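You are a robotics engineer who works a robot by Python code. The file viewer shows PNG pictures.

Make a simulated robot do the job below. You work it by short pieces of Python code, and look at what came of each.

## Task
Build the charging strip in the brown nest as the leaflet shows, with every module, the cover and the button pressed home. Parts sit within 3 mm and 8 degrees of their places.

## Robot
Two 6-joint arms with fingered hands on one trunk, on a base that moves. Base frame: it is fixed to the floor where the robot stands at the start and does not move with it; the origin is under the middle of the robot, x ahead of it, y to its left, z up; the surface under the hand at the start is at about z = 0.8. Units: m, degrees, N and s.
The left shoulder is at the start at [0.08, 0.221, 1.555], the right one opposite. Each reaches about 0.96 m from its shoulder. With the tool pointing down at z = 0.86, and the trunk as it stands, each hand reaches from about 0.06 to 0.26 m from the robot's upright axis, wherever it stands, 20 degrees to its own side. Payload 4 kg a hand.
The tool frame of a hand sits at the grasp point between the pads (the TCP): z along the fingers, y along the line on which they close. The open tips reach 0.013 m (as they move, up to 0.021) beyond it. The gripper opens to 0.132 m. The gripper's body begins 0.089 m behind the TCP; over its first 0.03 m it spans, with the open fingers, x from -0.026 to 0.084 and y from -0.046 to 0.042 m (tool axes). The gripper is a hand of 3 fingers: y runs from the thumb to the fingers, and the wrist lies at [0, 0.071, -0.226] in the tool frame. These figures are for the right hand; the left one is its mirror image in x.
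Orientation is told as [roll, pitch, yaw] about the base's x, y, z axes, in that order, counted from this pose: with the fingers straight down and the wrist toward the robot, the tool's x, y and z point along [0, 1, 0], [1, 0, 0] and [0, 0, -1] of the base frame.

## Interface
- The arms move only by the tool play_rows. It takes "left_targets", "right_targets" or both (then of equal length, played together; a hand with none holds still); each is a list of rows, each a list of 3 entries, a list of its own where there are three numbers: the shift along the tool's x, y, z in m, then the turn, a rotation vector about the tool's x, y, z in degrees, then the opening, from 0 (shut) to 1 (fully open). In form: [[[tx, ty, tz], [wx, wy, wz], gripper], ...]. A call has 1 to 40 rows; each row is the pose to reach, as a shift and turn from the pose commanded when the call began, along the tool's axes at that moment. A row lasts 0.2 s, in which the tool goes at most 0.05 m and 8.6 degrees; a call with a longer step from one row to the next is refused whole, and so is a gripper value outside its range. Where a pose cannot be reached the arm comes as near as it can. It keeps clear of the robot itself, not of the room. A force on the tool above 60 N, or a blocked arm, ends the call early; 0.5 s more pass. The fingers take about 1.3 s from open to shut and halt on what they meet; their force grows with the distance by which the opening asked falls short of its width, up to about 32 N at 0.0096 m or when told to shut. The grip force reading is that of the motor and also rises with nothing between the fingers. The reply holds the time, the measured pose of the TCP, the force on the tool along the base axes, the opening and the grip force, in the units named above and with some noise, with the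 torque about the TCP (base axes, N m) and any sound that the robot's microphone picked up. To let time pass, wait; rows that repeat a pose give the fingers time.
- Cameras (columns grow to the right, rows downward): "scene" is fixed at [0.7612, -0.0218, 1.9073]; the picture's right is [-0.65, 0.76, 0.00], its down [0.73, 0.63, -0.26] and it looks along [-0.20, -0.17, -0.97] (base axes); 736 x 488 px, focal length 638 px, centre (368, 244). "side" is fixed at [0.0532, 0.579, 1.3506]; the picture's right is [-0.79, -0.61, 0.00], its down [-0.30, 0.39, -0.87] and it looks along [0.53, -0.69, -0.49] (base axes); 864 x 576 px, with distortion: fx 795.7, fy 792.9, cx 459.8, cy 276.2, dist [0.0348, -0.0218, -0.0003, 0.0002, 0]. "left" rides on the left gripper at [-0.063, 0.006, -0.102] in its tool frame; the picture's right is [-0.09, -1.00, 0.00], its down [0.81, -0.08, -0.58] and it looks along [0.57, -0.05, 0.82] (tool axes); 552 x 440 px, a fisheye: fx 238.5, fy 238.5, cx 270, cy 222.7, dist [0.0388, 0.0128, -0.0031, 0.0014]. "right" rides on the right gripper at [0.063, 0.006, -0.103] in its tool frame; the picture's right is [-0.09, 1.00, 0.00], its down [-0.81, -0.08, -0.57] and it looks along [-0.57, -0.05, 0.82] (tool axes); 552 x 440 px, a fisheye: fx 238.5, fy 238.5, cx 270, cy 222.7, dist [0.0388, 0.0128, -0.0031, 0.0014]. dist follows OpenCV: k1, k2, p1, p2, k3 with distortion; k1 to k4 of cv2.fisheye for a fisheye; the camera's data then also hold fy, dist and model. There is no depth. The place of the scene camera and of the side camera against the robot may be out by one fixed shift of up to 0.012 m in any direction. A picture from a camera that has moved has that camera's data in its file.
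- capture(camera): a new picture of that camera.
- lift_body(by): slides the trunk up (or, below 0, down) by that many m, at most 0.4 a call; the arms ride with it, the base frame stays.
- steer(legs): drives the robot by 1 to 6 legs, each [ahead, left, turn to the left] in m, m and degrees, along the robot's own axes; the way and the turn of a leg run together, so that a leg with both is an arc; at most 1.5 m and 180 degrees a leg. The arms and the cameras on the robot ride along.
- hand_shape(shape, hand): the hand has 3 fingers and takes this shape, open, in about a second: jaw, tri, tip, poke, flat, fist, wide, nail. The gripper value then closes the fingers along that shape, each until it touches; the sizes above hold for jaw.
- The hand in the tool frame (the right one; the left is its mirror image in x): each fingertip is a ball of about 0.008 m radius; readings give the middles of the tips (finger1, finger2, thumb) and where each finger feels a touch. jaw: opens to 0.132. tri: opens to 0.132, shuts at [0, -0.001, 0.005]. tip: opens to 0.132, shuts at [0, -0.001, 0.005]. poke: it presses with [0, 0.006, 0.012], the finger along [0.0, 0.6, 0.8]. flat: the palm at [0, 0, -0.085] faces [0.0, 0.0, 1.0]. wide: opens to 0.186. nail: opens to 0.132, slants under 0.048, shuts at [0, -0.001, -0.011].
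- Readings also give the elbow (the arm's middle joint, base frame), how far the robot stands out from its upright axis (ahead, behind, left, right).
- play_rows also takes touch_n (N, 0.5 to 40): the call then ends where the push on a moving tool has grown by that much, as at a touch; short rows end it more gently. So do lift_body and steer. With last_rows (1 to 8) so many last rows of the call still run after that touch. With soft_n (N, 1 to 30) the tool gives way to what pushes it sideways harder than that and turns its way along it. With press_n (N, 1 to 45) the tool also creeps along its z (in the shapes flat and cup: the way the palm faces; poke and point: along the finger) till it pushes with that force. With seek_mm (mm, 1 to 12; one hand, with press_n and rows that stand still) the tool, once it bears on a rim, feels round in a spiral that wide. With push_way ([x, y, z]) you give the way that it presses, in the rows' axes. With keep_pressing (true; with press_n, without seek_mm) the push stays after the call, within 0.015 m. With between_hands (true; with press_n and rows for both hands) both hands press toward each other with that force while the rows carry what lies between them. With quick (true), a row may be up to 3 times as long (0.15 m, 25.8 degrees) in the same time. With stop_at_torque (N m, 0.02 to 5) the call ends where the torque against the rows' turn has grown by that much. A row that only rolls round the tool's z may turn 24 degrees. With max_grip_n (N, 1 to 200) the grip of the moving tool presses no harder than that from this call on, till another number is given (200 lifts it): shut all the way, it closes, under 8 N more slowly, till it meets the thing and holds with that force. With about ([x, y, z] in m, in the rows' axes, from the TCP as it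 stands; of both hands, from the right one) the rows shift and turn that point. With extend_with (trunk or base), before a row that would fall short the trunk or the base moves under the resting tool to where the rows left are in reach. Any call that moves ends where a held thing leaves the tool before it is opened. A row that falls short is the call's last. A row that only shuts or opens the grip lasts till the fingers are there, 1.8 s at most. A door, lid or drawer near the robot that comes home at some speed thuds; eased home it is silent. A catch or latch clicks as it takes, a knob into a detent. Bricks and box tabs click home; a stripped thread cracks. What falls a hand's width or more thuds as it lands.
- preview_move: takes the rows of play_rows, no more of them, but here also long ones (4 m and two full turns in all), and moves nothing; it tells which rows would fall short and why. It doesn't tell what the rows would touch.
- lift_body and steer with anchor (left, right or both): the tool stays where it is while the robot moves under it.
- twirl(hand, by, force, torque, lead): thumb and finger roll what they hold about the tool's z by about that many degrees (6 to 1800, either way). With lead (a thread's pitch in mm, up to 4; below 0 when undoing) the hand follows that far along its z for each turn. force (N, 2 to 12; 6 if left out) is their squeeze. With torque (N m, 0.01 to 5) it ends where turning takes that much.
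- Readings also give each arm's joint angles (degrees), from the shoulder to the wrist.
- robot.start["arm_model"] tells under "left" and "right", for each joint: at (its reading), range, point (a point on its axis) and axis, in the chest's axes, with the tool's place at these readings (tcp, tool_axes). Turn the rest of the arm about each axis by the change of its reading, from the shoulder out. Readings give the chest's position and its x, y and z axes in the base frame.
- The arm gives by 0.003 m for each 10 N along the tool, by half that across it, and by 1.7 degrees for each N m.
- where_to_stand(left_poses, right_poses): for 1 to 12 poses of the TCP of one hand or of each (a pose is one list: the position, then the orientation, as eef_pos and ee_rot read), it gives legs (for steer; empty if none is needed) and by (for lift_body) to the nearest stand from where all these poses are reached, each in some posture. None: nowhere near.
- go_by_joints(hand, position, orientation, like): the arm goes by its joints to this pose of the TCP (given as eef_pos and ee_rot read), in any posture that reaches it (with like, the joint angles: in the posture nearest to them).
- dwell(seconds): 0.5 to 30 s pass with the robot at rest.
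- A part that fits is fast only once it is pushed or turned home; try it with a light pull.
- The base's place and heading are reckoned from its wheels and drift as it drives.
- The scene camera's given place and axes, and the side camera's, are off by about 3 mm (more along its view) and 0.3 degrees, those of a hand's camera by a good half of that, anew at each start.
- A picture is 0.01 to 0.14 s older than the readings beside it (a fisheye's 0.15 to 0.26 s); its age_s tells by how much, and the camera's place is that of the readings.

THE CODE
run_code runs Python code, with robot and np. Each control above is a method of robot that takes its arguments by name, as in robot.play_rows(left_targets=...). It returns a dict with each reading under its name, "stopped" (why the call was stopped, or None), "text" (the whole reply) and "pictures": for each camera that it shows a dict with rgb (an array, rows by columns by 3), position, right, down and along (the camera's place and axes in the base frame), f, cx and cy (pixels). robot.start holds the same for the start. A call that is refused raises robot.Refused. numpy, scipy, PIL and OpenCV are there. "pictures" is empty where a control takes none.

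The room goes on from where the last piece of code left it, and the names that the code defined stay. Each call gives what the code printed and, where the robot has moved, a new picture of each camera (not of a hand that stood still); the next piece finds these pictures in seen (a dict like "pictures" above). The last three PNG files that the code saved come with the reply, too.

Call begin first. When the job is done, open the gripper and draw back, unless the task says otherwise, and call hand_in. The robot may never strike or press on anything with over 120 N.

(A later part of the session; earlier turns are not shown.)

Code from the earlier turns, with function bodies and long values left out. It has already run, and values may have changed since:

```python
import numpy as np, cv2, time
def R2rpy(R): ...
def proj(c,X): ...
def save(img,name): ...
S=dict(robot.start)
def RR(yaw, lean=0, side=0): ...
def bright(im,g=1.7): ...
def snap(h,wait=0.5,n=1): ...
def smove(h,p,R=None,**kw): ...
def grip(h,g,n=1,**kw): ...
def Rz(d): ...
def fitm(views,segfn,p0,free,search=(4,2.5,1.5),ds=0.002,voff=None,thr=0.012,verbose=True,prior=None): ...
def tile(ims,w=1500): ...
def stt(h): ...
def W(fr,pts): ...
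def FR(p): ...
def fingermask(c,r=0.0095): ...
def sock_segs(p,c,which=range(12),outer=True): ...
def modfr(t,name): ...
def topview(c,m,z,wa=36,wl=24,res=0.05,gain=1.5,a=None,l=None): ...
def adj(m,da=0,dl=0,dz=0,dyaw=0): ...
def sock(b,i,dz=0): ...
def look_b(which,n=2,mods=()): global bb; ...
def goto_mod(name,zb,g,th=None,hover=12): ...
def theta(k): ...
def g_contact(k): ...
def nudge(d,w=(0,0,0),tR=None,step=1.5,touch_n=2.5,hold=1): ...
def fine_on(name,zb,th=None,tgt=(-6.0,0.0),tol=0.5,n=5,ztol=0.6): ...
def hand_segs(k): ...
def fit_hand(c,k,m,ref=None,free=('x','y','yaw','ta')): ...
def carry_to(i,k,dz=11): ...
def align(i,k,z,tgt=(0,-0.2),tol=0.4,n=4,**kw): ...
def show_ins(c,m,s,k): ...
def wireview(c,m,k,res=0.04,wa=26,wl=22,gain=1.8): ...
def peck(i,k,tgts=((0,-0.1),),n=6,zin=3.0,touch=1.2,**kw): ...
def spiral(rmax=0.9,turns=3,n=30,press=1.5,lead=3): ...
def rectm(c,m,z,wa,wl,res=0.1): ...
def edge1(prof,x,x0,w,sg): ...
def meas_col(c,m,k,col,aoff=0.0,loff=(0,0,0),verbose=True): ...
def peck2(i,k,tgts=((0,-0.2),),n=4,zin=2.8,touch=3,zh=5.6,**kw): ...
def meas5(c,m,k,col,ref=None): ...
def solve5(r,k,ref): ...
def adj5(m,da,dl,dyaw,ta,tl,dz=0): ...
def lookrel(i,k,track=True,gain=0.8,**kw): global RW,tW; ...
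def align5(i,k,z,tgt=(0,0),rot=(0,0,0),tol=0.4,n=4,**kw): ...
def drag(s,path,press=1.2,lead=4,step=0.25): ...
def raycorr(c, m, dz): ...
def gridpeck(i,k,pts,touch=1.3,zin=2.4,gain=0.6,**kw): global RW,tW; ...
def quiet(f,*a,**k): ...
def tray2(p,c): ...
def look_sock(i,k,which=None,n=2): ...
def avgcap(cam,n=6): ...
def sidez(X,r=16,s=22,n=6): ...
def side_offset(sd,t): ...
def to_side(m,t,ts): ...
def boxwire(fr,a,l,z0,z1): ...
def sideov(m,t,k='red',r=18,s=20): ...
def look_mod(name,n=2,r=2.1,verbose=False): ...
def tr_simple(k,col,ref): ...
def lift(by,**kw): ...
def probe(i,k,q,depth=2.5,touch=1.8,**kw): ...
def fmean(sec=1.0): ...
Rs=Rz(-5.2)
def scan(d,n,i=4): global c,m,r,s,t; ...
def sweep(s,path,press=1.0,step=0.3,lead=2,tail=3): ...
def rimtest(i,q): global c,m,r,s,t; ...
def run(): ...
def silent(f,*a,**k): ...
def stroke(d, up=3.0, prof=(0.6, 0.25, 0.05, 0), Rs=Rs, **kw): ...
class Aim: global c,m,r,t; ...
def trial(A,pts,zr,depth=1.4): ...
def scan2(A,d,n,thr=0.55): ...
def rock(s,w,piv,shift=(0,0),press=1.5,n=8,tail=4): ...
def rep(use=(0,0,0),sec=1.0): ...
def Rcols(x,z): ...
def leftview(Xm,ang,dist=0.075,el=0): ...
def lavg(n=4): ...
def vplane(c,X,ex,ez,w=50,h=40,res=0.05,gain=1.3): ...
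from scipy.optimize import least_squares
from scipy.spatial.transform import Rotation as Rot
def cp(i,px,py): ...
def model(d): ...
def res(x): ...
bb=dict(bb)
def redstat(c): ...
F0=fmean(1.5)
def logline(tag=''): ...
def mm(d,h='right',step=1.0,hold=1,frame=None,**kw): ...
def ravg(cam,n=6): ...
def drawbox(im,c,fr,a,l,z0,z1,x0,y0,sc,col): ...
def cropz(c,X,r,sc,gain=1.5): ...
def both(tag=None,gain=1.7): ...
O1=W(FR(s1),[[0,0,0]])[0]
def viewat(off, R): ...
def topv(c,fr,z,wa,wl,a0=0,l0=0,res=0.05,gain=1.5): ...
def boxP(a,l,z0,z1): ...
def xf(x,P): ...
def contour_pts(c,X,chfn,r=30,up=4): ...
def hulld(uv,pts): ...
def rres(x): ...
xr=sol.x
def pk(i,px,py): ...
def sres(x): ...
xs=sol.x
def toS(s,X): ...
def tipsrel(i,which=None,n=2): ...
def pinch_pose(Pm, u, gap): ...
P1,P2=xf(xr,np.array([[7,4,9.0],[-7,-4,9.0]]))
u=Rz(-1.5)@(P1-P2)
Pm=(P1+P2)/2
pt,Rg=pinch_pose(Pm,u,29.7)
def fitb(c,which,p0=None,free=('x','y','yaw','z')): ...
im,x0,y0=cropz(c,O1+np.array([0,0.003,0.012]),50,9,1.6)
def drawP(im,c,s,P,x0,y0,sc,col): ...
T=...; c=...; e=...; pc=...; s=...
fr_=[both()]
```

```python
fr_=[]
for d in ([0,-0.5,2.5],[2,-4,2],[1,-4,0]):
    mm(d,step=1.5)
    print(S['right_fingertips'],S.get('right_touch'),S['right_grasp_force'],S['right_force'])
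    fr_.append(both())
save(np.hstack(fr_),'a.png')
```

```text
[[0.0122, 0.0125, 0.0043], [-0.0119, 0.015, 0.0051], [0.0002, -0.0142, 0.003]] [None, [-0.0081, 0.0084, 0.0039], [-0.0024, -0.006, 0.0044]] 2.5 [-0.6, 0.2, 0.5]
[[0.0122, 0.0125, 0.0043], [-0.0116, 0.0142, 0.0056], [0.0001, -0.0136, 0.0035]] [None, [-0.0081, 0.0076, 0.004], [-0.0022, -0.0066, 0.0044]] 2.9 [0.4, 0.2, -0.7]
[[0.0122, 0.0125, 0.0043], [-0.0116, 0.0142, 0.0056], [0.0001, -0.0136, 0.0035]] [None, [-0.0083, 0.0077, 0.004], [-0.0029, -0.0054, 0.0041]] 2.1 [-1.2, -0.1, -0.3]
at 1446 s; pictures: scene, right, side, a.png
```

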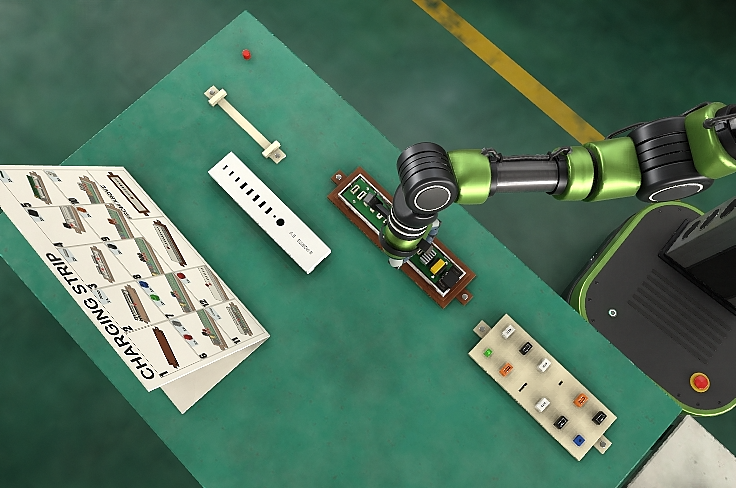

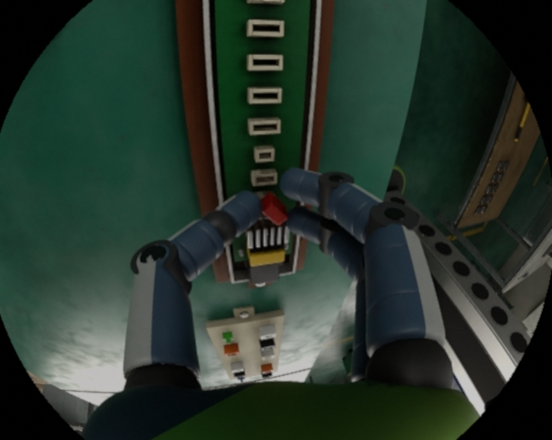

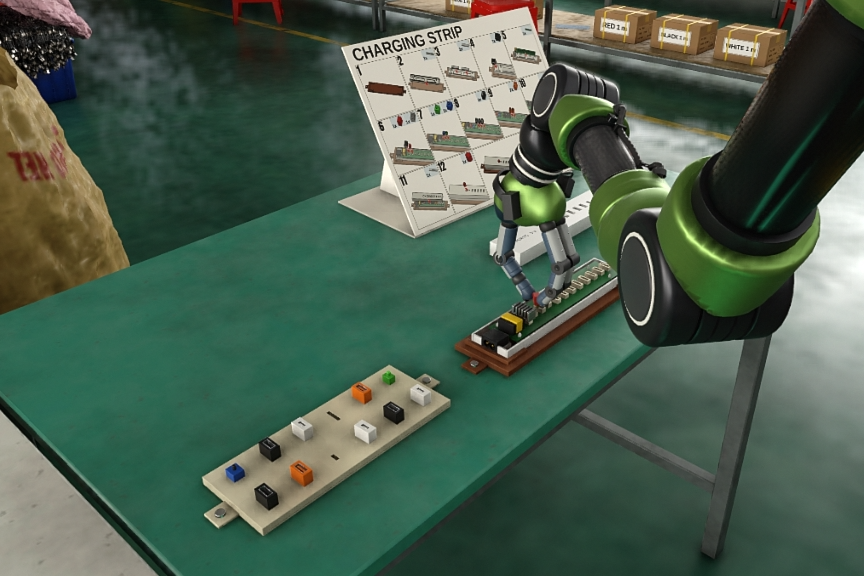

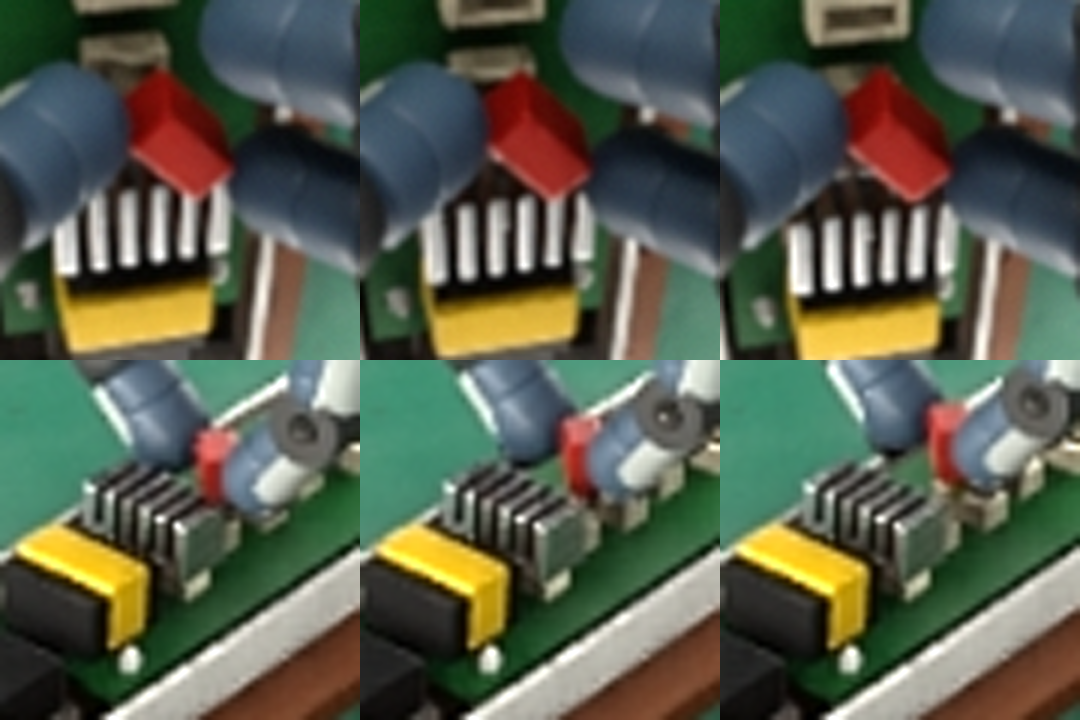

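```python
Rm0=Rs@Rot.from_euler('xyz',xr[3:6],degrees=True).as_matrix()
RW=Rg.T@Rm0; tW=Rg.T@Rs@(xr[:3]-(pt+[0.1,0,-0.2]))/1000
print(tW,RW)
COL={'red':lambda s_:s_[...,0]-0.5*(s_[...,1]+s_[...,2])}
def hand_sil(c,tW0,RW0,dims=(6.85,3.85,11.5),col='red',frac=0.22,sig=(1.5,1.5,0.5,4,4,4),fr_=10.0):
    p,R=c['tp'],c['tR']
    X=p+R@(tW0+RW0@np.array([0,0,dims[2]/2000]))
    u=proj(c,X[None])[0]; r=26; up=4; x0=int(u[0]-r); y0=int(u[1]-r)
    v=cv2.resize(COL[col](c['rgb'][y0:y0+2*r,x0:x0+2*r].astype(np.float32)),None,fx=up,fy=up,interpolation=cv2.INTER_CUBIC)
    # local half level
    mx=cv2.dilate(cv2.GaussianBlur(v,(0,0),2),np.ones((17,17),np.uint8)); mn=cv2.erode(cv2.GaussianBlur(v,(0,0),2),np.ones((17,17),np.uint8))
    g=np.percentile(v,97)
    m=((v>0.5*(mx+np.minimum(mn,0)))&(v>0.15*g))|(v>0.3*g)&(mn>0.1*g)
    cs,_=cv2.findContours(m.astype(np.uint8),cv2.RETR_EXTERNAL,cv2.CHAIN_APPROX_NONE)
    k=(max(cs,key=cv2.contourArea)[::3,0]+0.5)/up-0.5+[x0,y0]
    keep=np.ones(len(k),bool)
    for tp in S['right_fingertips']:
        Xt=p+R@np.array(tp); ut=proj(c,Xt[None])[0]; rad=fr_*238.5/np.linalg.norm(Xt-c['position'])/1000
        keep&=np.linalg.norm(k-ut,axis=1)>rad
    k=k[keep]
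    def P(x): return p+((boxP(dims[0],dims[1],0,dims[2])-[0,0,9])@(RW0@Rot.from_rotvec(np.radians(x[3:])).as_matrix()).T/1000+tW0+RW0@np.array([0,0,0.009])+x[:3]/1000)@R.T
    f=lambda x:np.r_[hulld(proj(c,P(x)),k)/1.0,x/np.array(sig)]
    sol=least_squares(f,np.zeros(6),loss='soft_l1',f_scale=1.0); x=sol.x
    Rn=RW0@Rot.from_rotvec(np.radians(x[3:])).as_matrix(); tn=tW0+RW0@np.array([0,0,0.009])+x[:3]/1000-Rn@np.array([0,0,0.009])
    im=np.ascontiguousarray(cv2.resize(bright(c['rgb'][y0:y0+2*r,x0:x0+2*r],1.8),None,fx=12,fy=12,interpolation=cv2.INTER_CUBIC))
    uv=(proj(c,P(x))-[x0,y0]+0.5)*12
    for i,j in ((0,1),(1,2),(2,3),(3,0),(4,5),(5,6),(6,7),(7,4),(0,4),(1,5),(2,6),(3,7)): cv2.line(im,tuple(int(a) for a in uv[i]),tuple(int(a) for a in uv[j]),(0,255,0),1)
    for q in (k-[x0,y0]+0.5)*12: cv2.circle(im,(int(q[0]),int(q[1])),1,(255,255,0),-1)
    return tn,Rn,x,im
mm([0,-4,3],step=1.5)
c=snap('right',n=2); tn,Rn,x_,im1=hand_sil(c,tW,RW); print(np.round(x_,2)); tW,RW=tn,Rn
s2_=sock(bb,2); O2=W(FR(s2_),[[0,0,0]])[0]
Rt=Rs@RW.T; print(R2rpy(Rt))
smove('right',O2+np.array([0,0,0.012])-Rt@tW,Rt,step=0.008,astep=8,hold=1)
c=snap('right',n=2); tn,Rn,x_,im2=hand_sil(c,tW,RW); print(np.round(x_,2))
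print(S['right_fingertips'],S.get('right_touch'),S['right_grasp_force'])
save(np.hstack([im1,im2]),'a.png')
```

```text
[-0.0051 -0.0003  0.0133] [[ 0.7662 -0.6349 -0.0992]
 [-0.6373 -0.7706  0.0092]
 [-0.0823  0.0561 -0.995 ]]
[-0.25  0.82 -0.38  0.7  -1.3  -2.47]
[  -6.2808   -1.8803 -132.3044]
[ 10.06   0.5  -12.95   5.85  -2.32  -7.74]
[[0.0122, 0.0125, 0.0043], [-0.0116, 0.0142, 0.0056], [0.0001, -0.0136, 0.0035]] None 2.6
at 1450 s; pictures: scene, right, side, a.png
```

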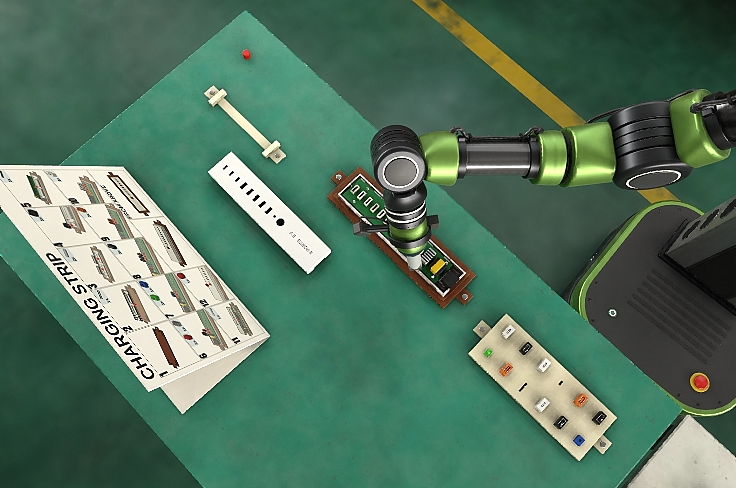

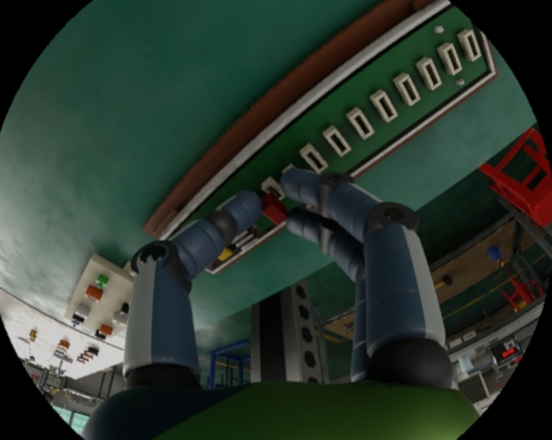

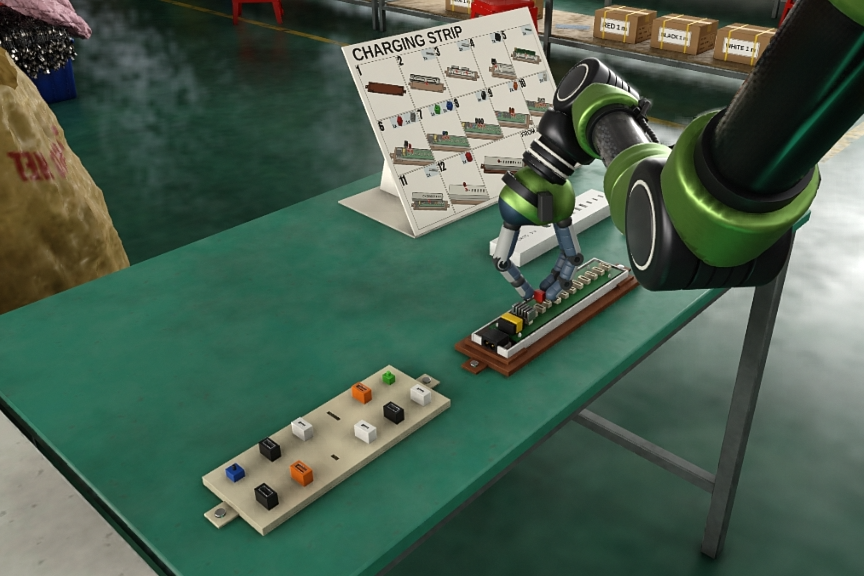

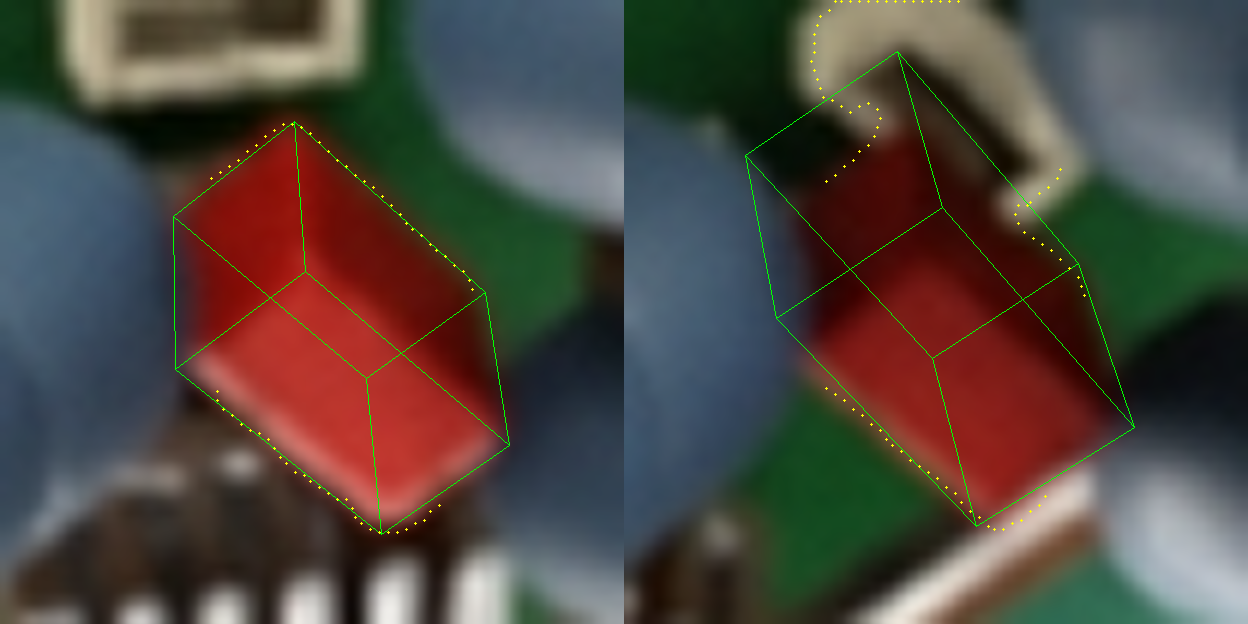

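```python
def wirepic(c,s,tW_,RW_,dims=(7,4,11.5),blade=(4,1.5,5),r=34,sc=10,slot=5):
    p,R=c['tp'],c['tR']; X=p+R@(tW_+RW_@np.array([0,0,0.003]))
    im,x0,y0=cropz(c,X,r,sc,1.9)
    def dr(Pw,col):
        uv=(proj(c,Pw)-[x0,y0]+0.5)*sc
        for i,j in ((0,1),(1,2),(2,3),(3,0),(4,5),(5,6),(6,7),(7,4),(0,4),(1,5),(2,6),(3,7)): cv2.line(im,tuple(int(a) for a in uv[i]),tuple(int(a) for a in uv[j]),col,1)
    dr(p+(boxP(dims[0],dims[1],0,dims[2])@RW_.T/1000+tW_)@R.T,(0,255,0))
    if s is not None: dr(W(FR(s),boxP(slot+0.3,1.8,0,0)),(0,255,255))
    return im
def modrel(i,n=2,which=None):
    c=snap('right',n=n); b=fitb(c,range(i+1,min(12,i+9)) if which is None else which); s=sock(b,i)
    p,R=c['tp'],c['tR']; Rm=Rz(s['yaw']).T@R@RW
    tip=toS(s,p+R@(tW+RW@np.array([0,0,-0.005])))
    return c,s,tip,Rot.from_matrix(Rm).as_rotvec(degrees=True),b
for zt in (4,2.2,2.2):
    c,s,tip,rv,b=modrel(2); print(np.round(tip,2),np.round(rv,1),b['_n'],round(b['_e'],2),round(b['z'],2))
    mm(np.r_[-tip[:2]*0.8,zt-tip[2]])
c,s,tip,rv,b=modrel(2); print(np.round(tip,2),np.round(rv,1),b['_n'],round(b['_e'],2),round(b['z'],2))
print(S['right_fingertips'],S.get('right_touch'),S['right_grasp_force'])
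sd=ravg('side',4)
save(np.hstack([wirepic(c,s,tW,RW),cv2.resize(bright(sd['rgb'][280:320,520:560],1.4),None,fx=17,fy=17,interpolation=cv2.INTER_CUBIC)]),'a.png')
```

```text
[0.34 1.1  5.88] [ 0.1  0.1 -0.4] 435 0.2 822.75
[0.09 0.29 3.2 ] [ 0.   0.1 -0.4] 421 0.22 821.73
[-0.26  0.26  2.5 ] [ 0.   0.  -0.4] 421 0.23 821.92
[ 0.1  -0.53  1.94] [ 0.1  0.  -0.4] 412 0.23 822.19
[[0.0122, 0.0125, 0.0043], [-0.0116, 0.0142, 0.0056], [0.0001, -0.0136, 0.0035]] None 2.2
at 1454 s; pictures: scene, right, side, a.png
```

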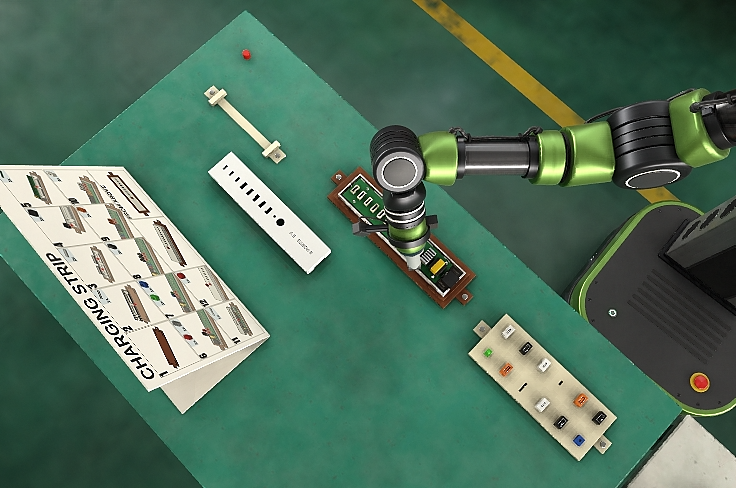

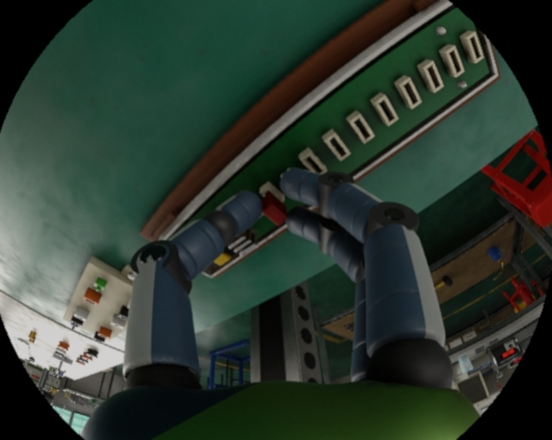

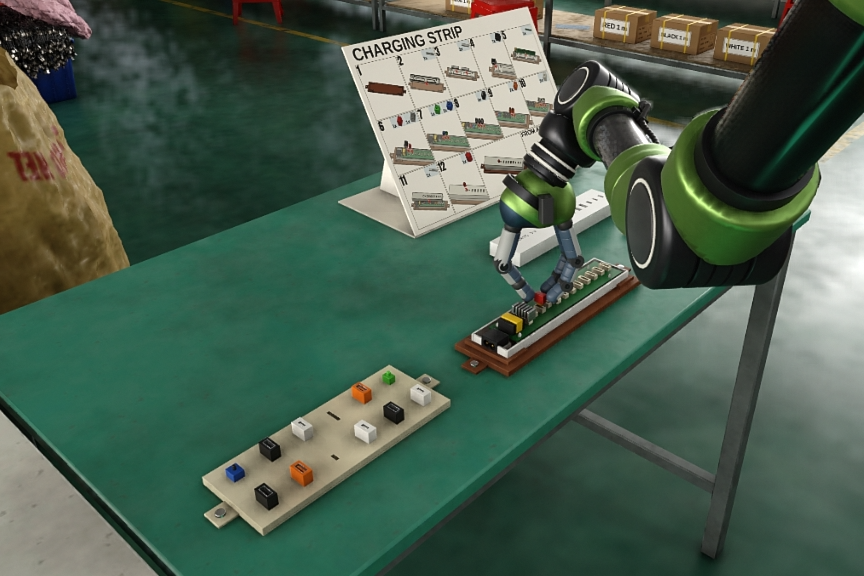

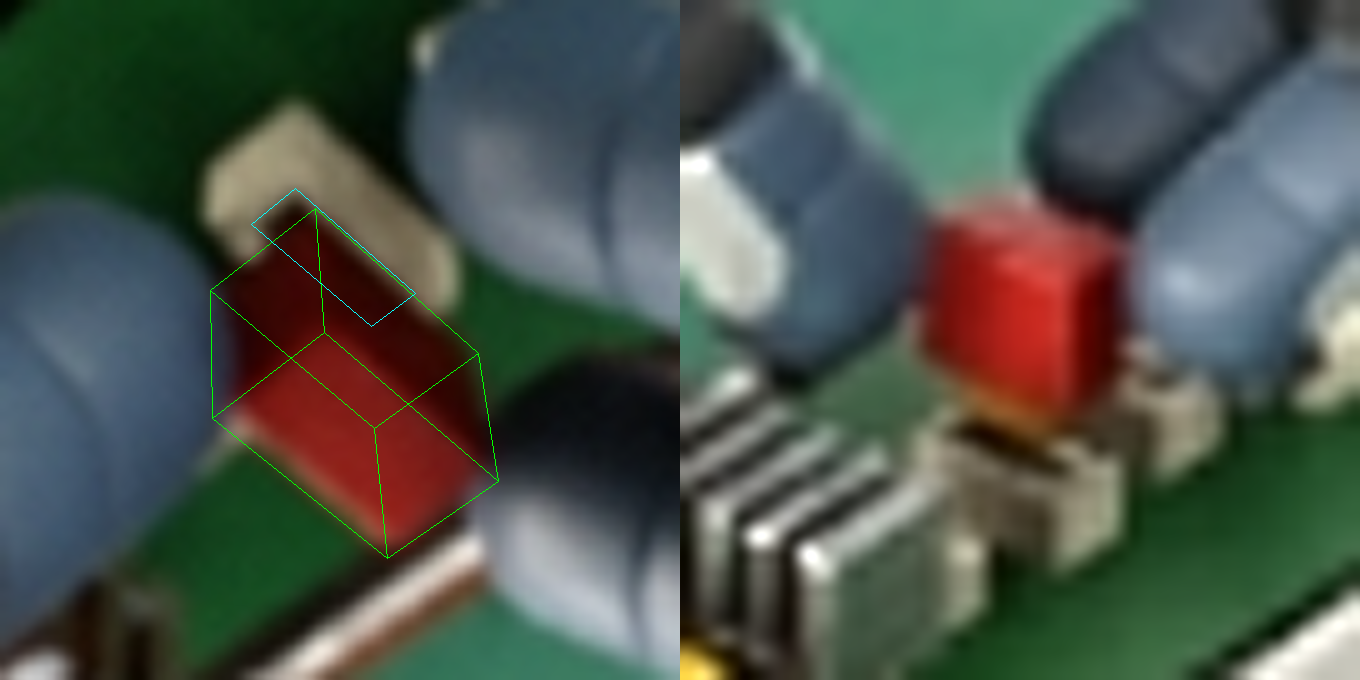

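```python
def sidepic(n=4,box=(280,320,520,560),sc=9): 
    sd=ravg('side',n); return cv2.resize(bright(sd['rgb'][box[0]:box[1],box[2]:box[3]],1.4),None,fx=sc,fy=sc,interpolation=cv2.INTER_CUBIC)
F0=fmean(1.0)
fr_=[]
mm([0,0.3,-0.9])
for it in range(6):
    F=Rs.T@(fmean(0.6)-F0)
    c,s,tip,rv,b=modrel(2,n=1); print(np.round(tip,2),np.round(F,2))
    fr_.append(np.vstack([wirepic(c,s,tW,RW,r=30,sc=6),sidepic()]))
    if F[2]>1.2 or tip[2]<-3: break
    mm([0,0,-1.0])
save(tile(fr_),'a.png')
```

```text
[-0.32 -0.53  1.14] [-0.49 -0.34  0.49]
[-0.65 -0.23 -0.18] [-0.14 -0.57 -0.31]
[-0.35  0.4  -0.84] [ 0.07 -0.21  0.07]
[-0.76  0.37 -1.54] [-0.02  0.14  0.43]
[-0.21  0.29 -3.14] [-0.05 -0.2  -0.07]
at 1464 s; pictures: scene, right, side, a.png
```

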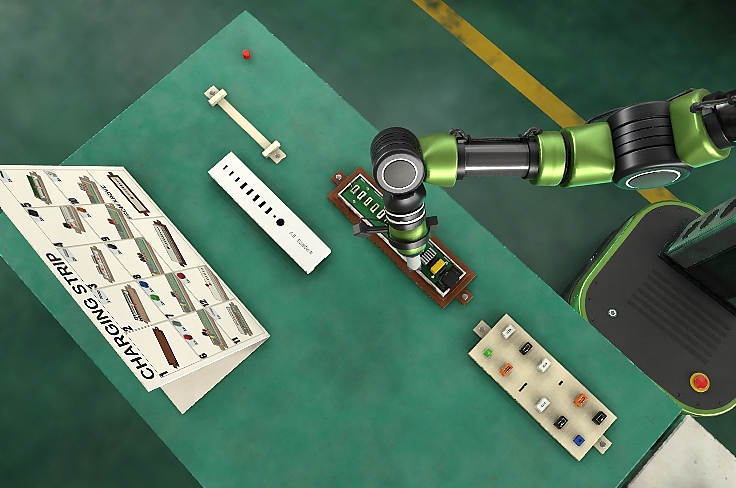

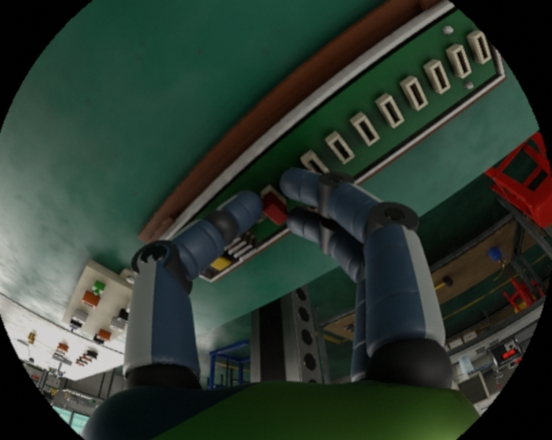

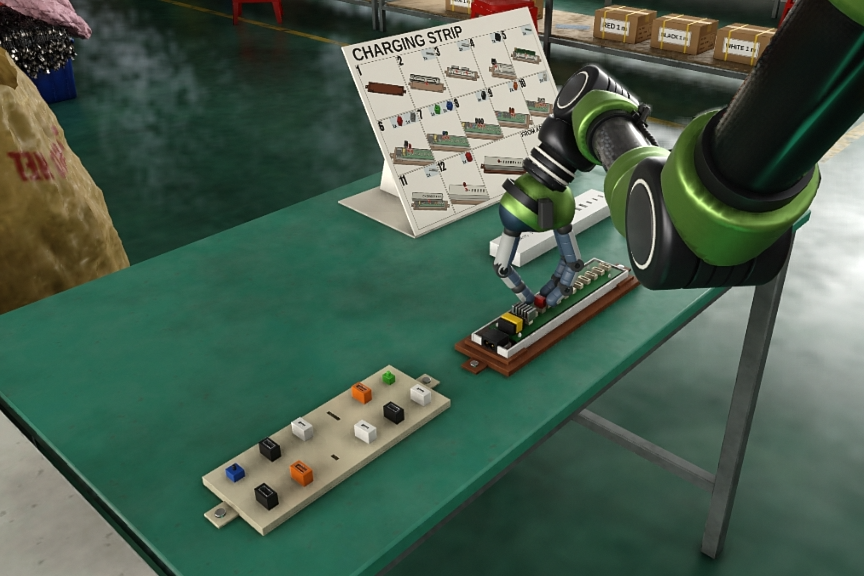

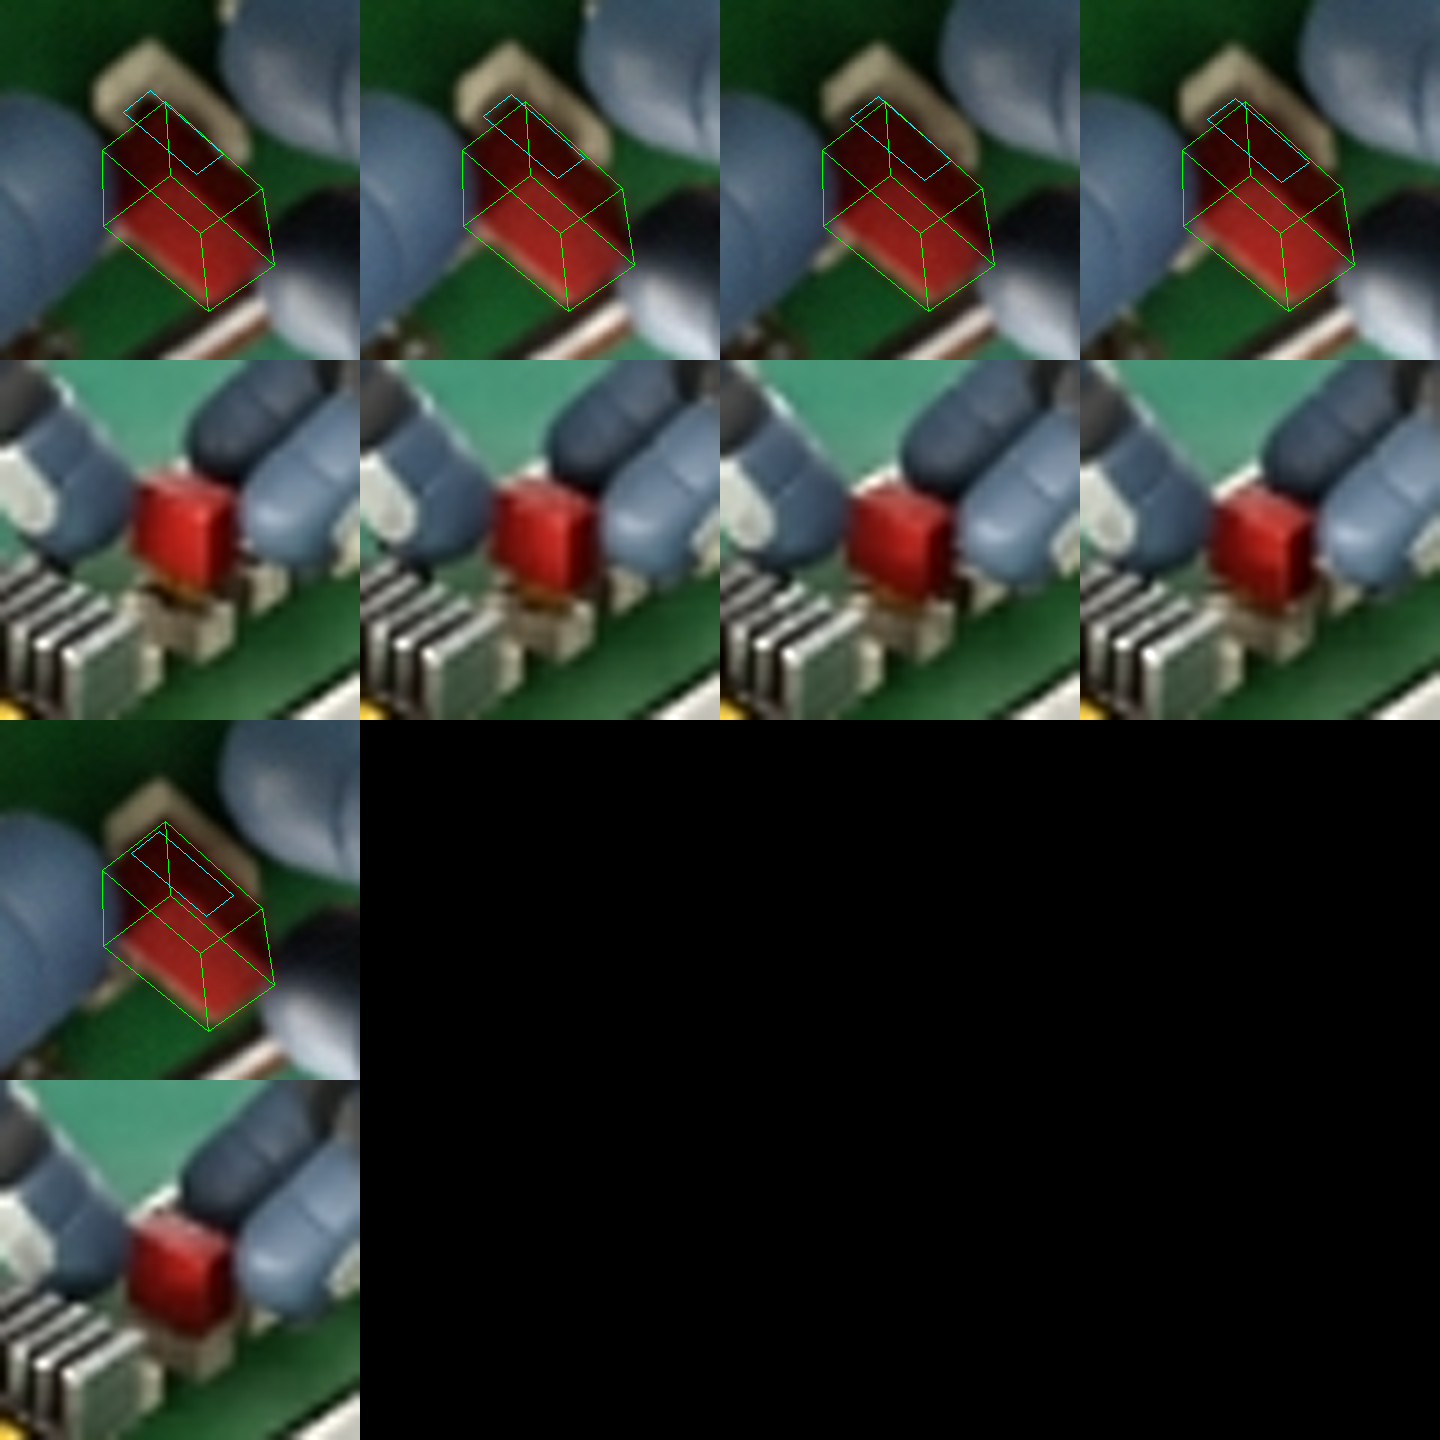

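```python
mm([0,0,-1.3],touch_n=1.5)
grip('right',0.13,n=2)
mm([0,0,14],step=2.5); mm([0,0,14],step=5)
grip('right',0.9,n=2)
def views4(offs=(((0,0,35),195),((0,45,45),185),((-25,10,45),228),((10,-35,50),180))):
    out=[]
    for off,yw in offs:
        c=viewat(off,RR(yw)); b=fitb(c,range(3,11)); out.append((c,b))
    return out
V2=views4()
ims=[]
for c,b in V2:
    s=sock(b,1); im,x0,y0=cropz(c,W(FR(s),[[0,0,6]])[0],56,6,1.6)
    drawP(im,c,s,xf(xs,boxP(xs[6],xs[7],0,xs[8])),x0,y0,6,(255,255,0)); drawP(im,c,sock(b,2),boxP(7,4,0,11.5),x0,y0,6,(0,255,0))
    ims.append(im); print({k:round(float(b[k]),2) for k in ('x','y','yaw','z','_n','_e')})
save(np.vstack([np.hstack(ims[:2]),np.hstack(ims[2:])]),'a.png')
SD0=ravg('side',12)
save(cv2.resize(bright(SD0['rgb'][285:345,495:565],1.4),None,fx=16,fy=16,interpolation=cv2.INTER_CUBIC),'b.png')
```

```text
{'x': 482.76, 'y': -172.88, 'yaw': -5.28, 'z': 821.67, '_n': 312.0, '_e': 0.12}
{'x': 483.16, 'y': -173.11, 'yaw': -5.4, 'z': 820.25, '_n': 117.0, '_e': 0.18}
{'x': 482.03, 'y': -174.2, 'yaw': -5.26, 'z': 821.82, '_n': 435.0, '_e': 0.13}
{'x': 482.56, 'y': -173.03, 'yaw': -5.12, 'z': 821.93, '_n': 431.0, '_e': 0.15}
at 1482 s; pictures: scene, right, side, a.png, b.png
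```

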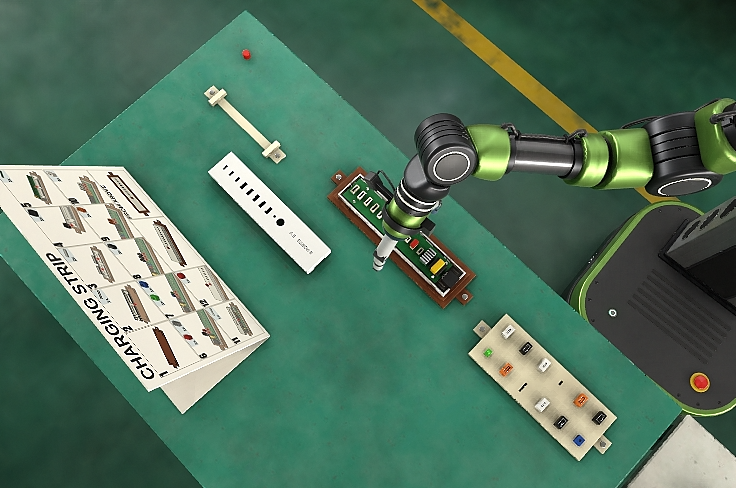

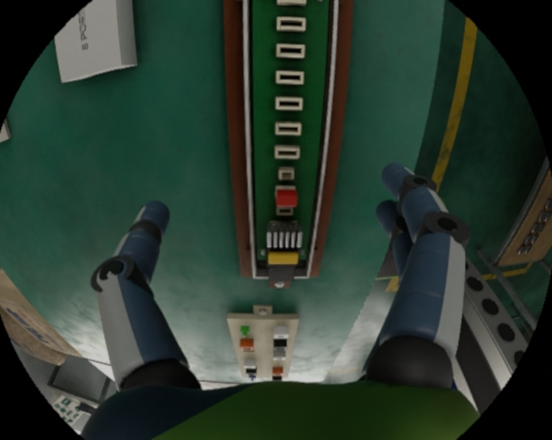

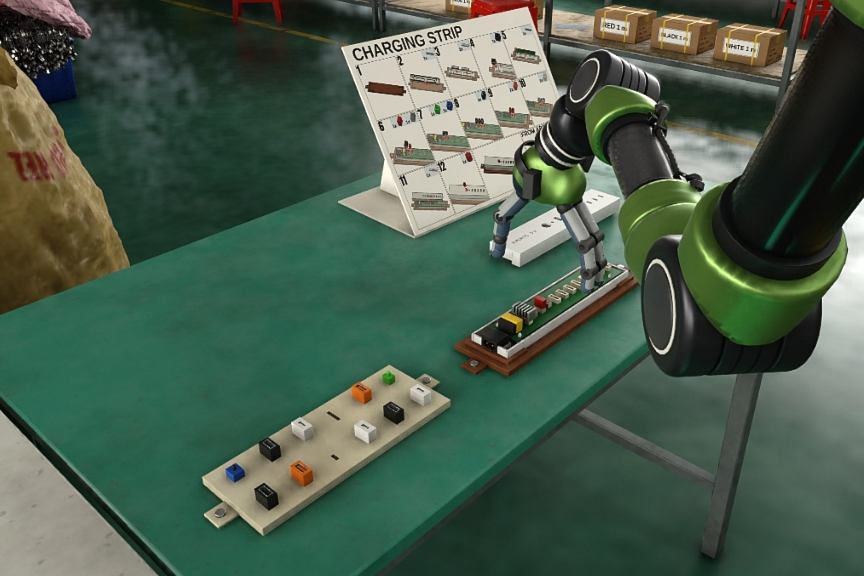

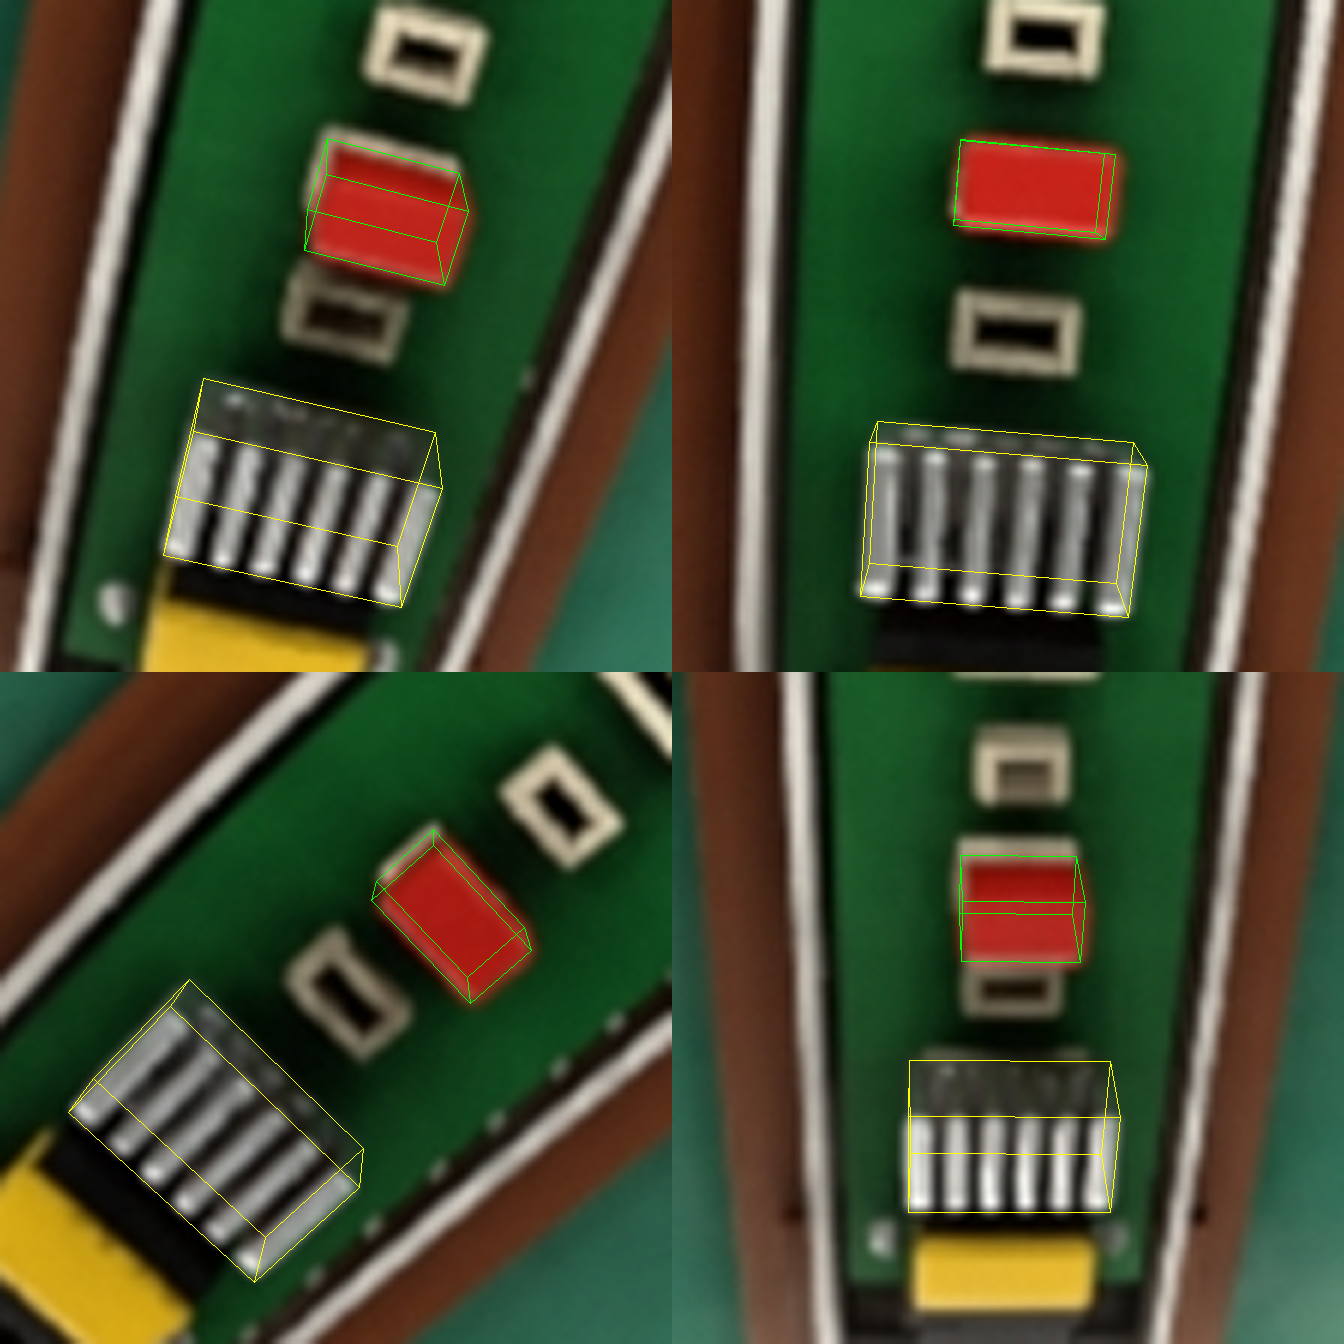

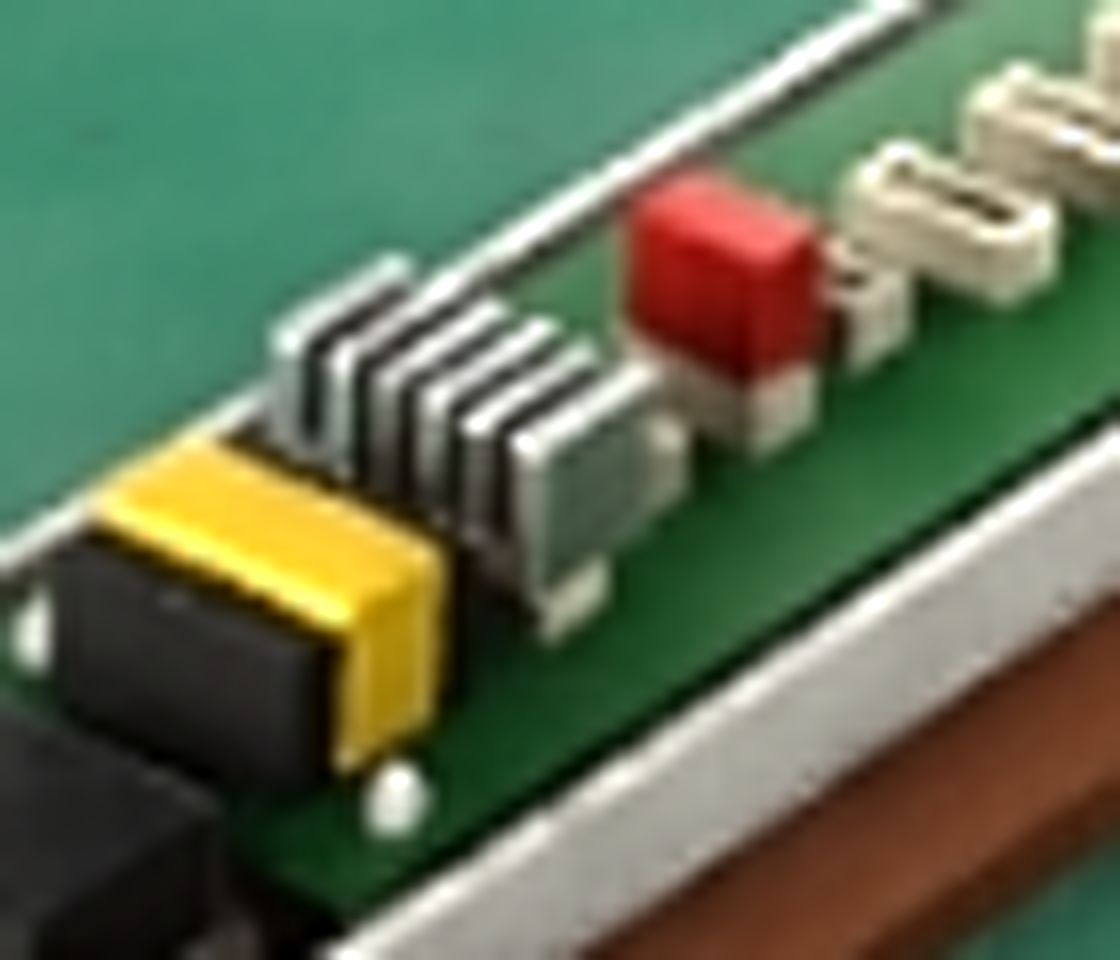

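```python
stt('right')
grip('right',0.42,n=2)
print(S['right_fingertips'])
# thumb nail point in tool
def nailpt(): 
    tp=np.array(S['right_fingertips'][2]); return tp+np.array([0,-0.0035,0.0098])
s0=sock(bb,0); O0=W(FR(s0),[[0,0,0]])[0]
Rp=RR(175)
smove('right',O0+np.array([0,0,0.0145+0.015])-Rp@nailpt(),Rp,step=0.012,hold=1)
def nailrel(i,which):
    c=snap('right',n=2); b=fitb(c,which); s=sock(b,i)
    return c,s,toS(s,c['tp']+c['tR']@nailpt()),b
for it in range(2):
    c,s,q,b=nailrel(0,range(3,11)); print(np.round(q,2),b['_n'],round(b['_e'],2))
    mm(np.r_[-q[0],0.3-q[1],(22 if it==0 else 18)-q[2]],step=2)
c,s,q,b=nailrel(0,range(3,11)); print(np.round(q,2))
print(toS(s,c['tp']+np.array(S['right_fingertips'])@c['tR'].T).round(1))
```

```text
right p [ 0.494  -0.1606  0.8774] r [0.0, -0.1, -179.4] F [0.3, -0.2, 0.6] M [0.0, -0.01, 0.0] op 0.1193 gf 0.1 
   tips [[0.0122, 0.0675, 0.006], [-0.0123, 0.0668, 0.0052], [0.0, -0.0678, 0.0041]] touch None cz 1.3924 {}
[[0.0121, 0.0363, 0.0047], [-0.0126, 0.0366, 0.0062], [0.0005, -0.0359, 0.0037]]
[-0.01 -0.35 30.4 ] 275 0.12
[-0.21  0.85 22.59] 250 0.13
[ 0.32  0.16 17.77]
[[-75.4 -11.4  26.6]
 [-75.7  13.3  25.1]
 [ -3.2   0.2  27.6]]
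at 1489 s; pictures: scene, right, side
```

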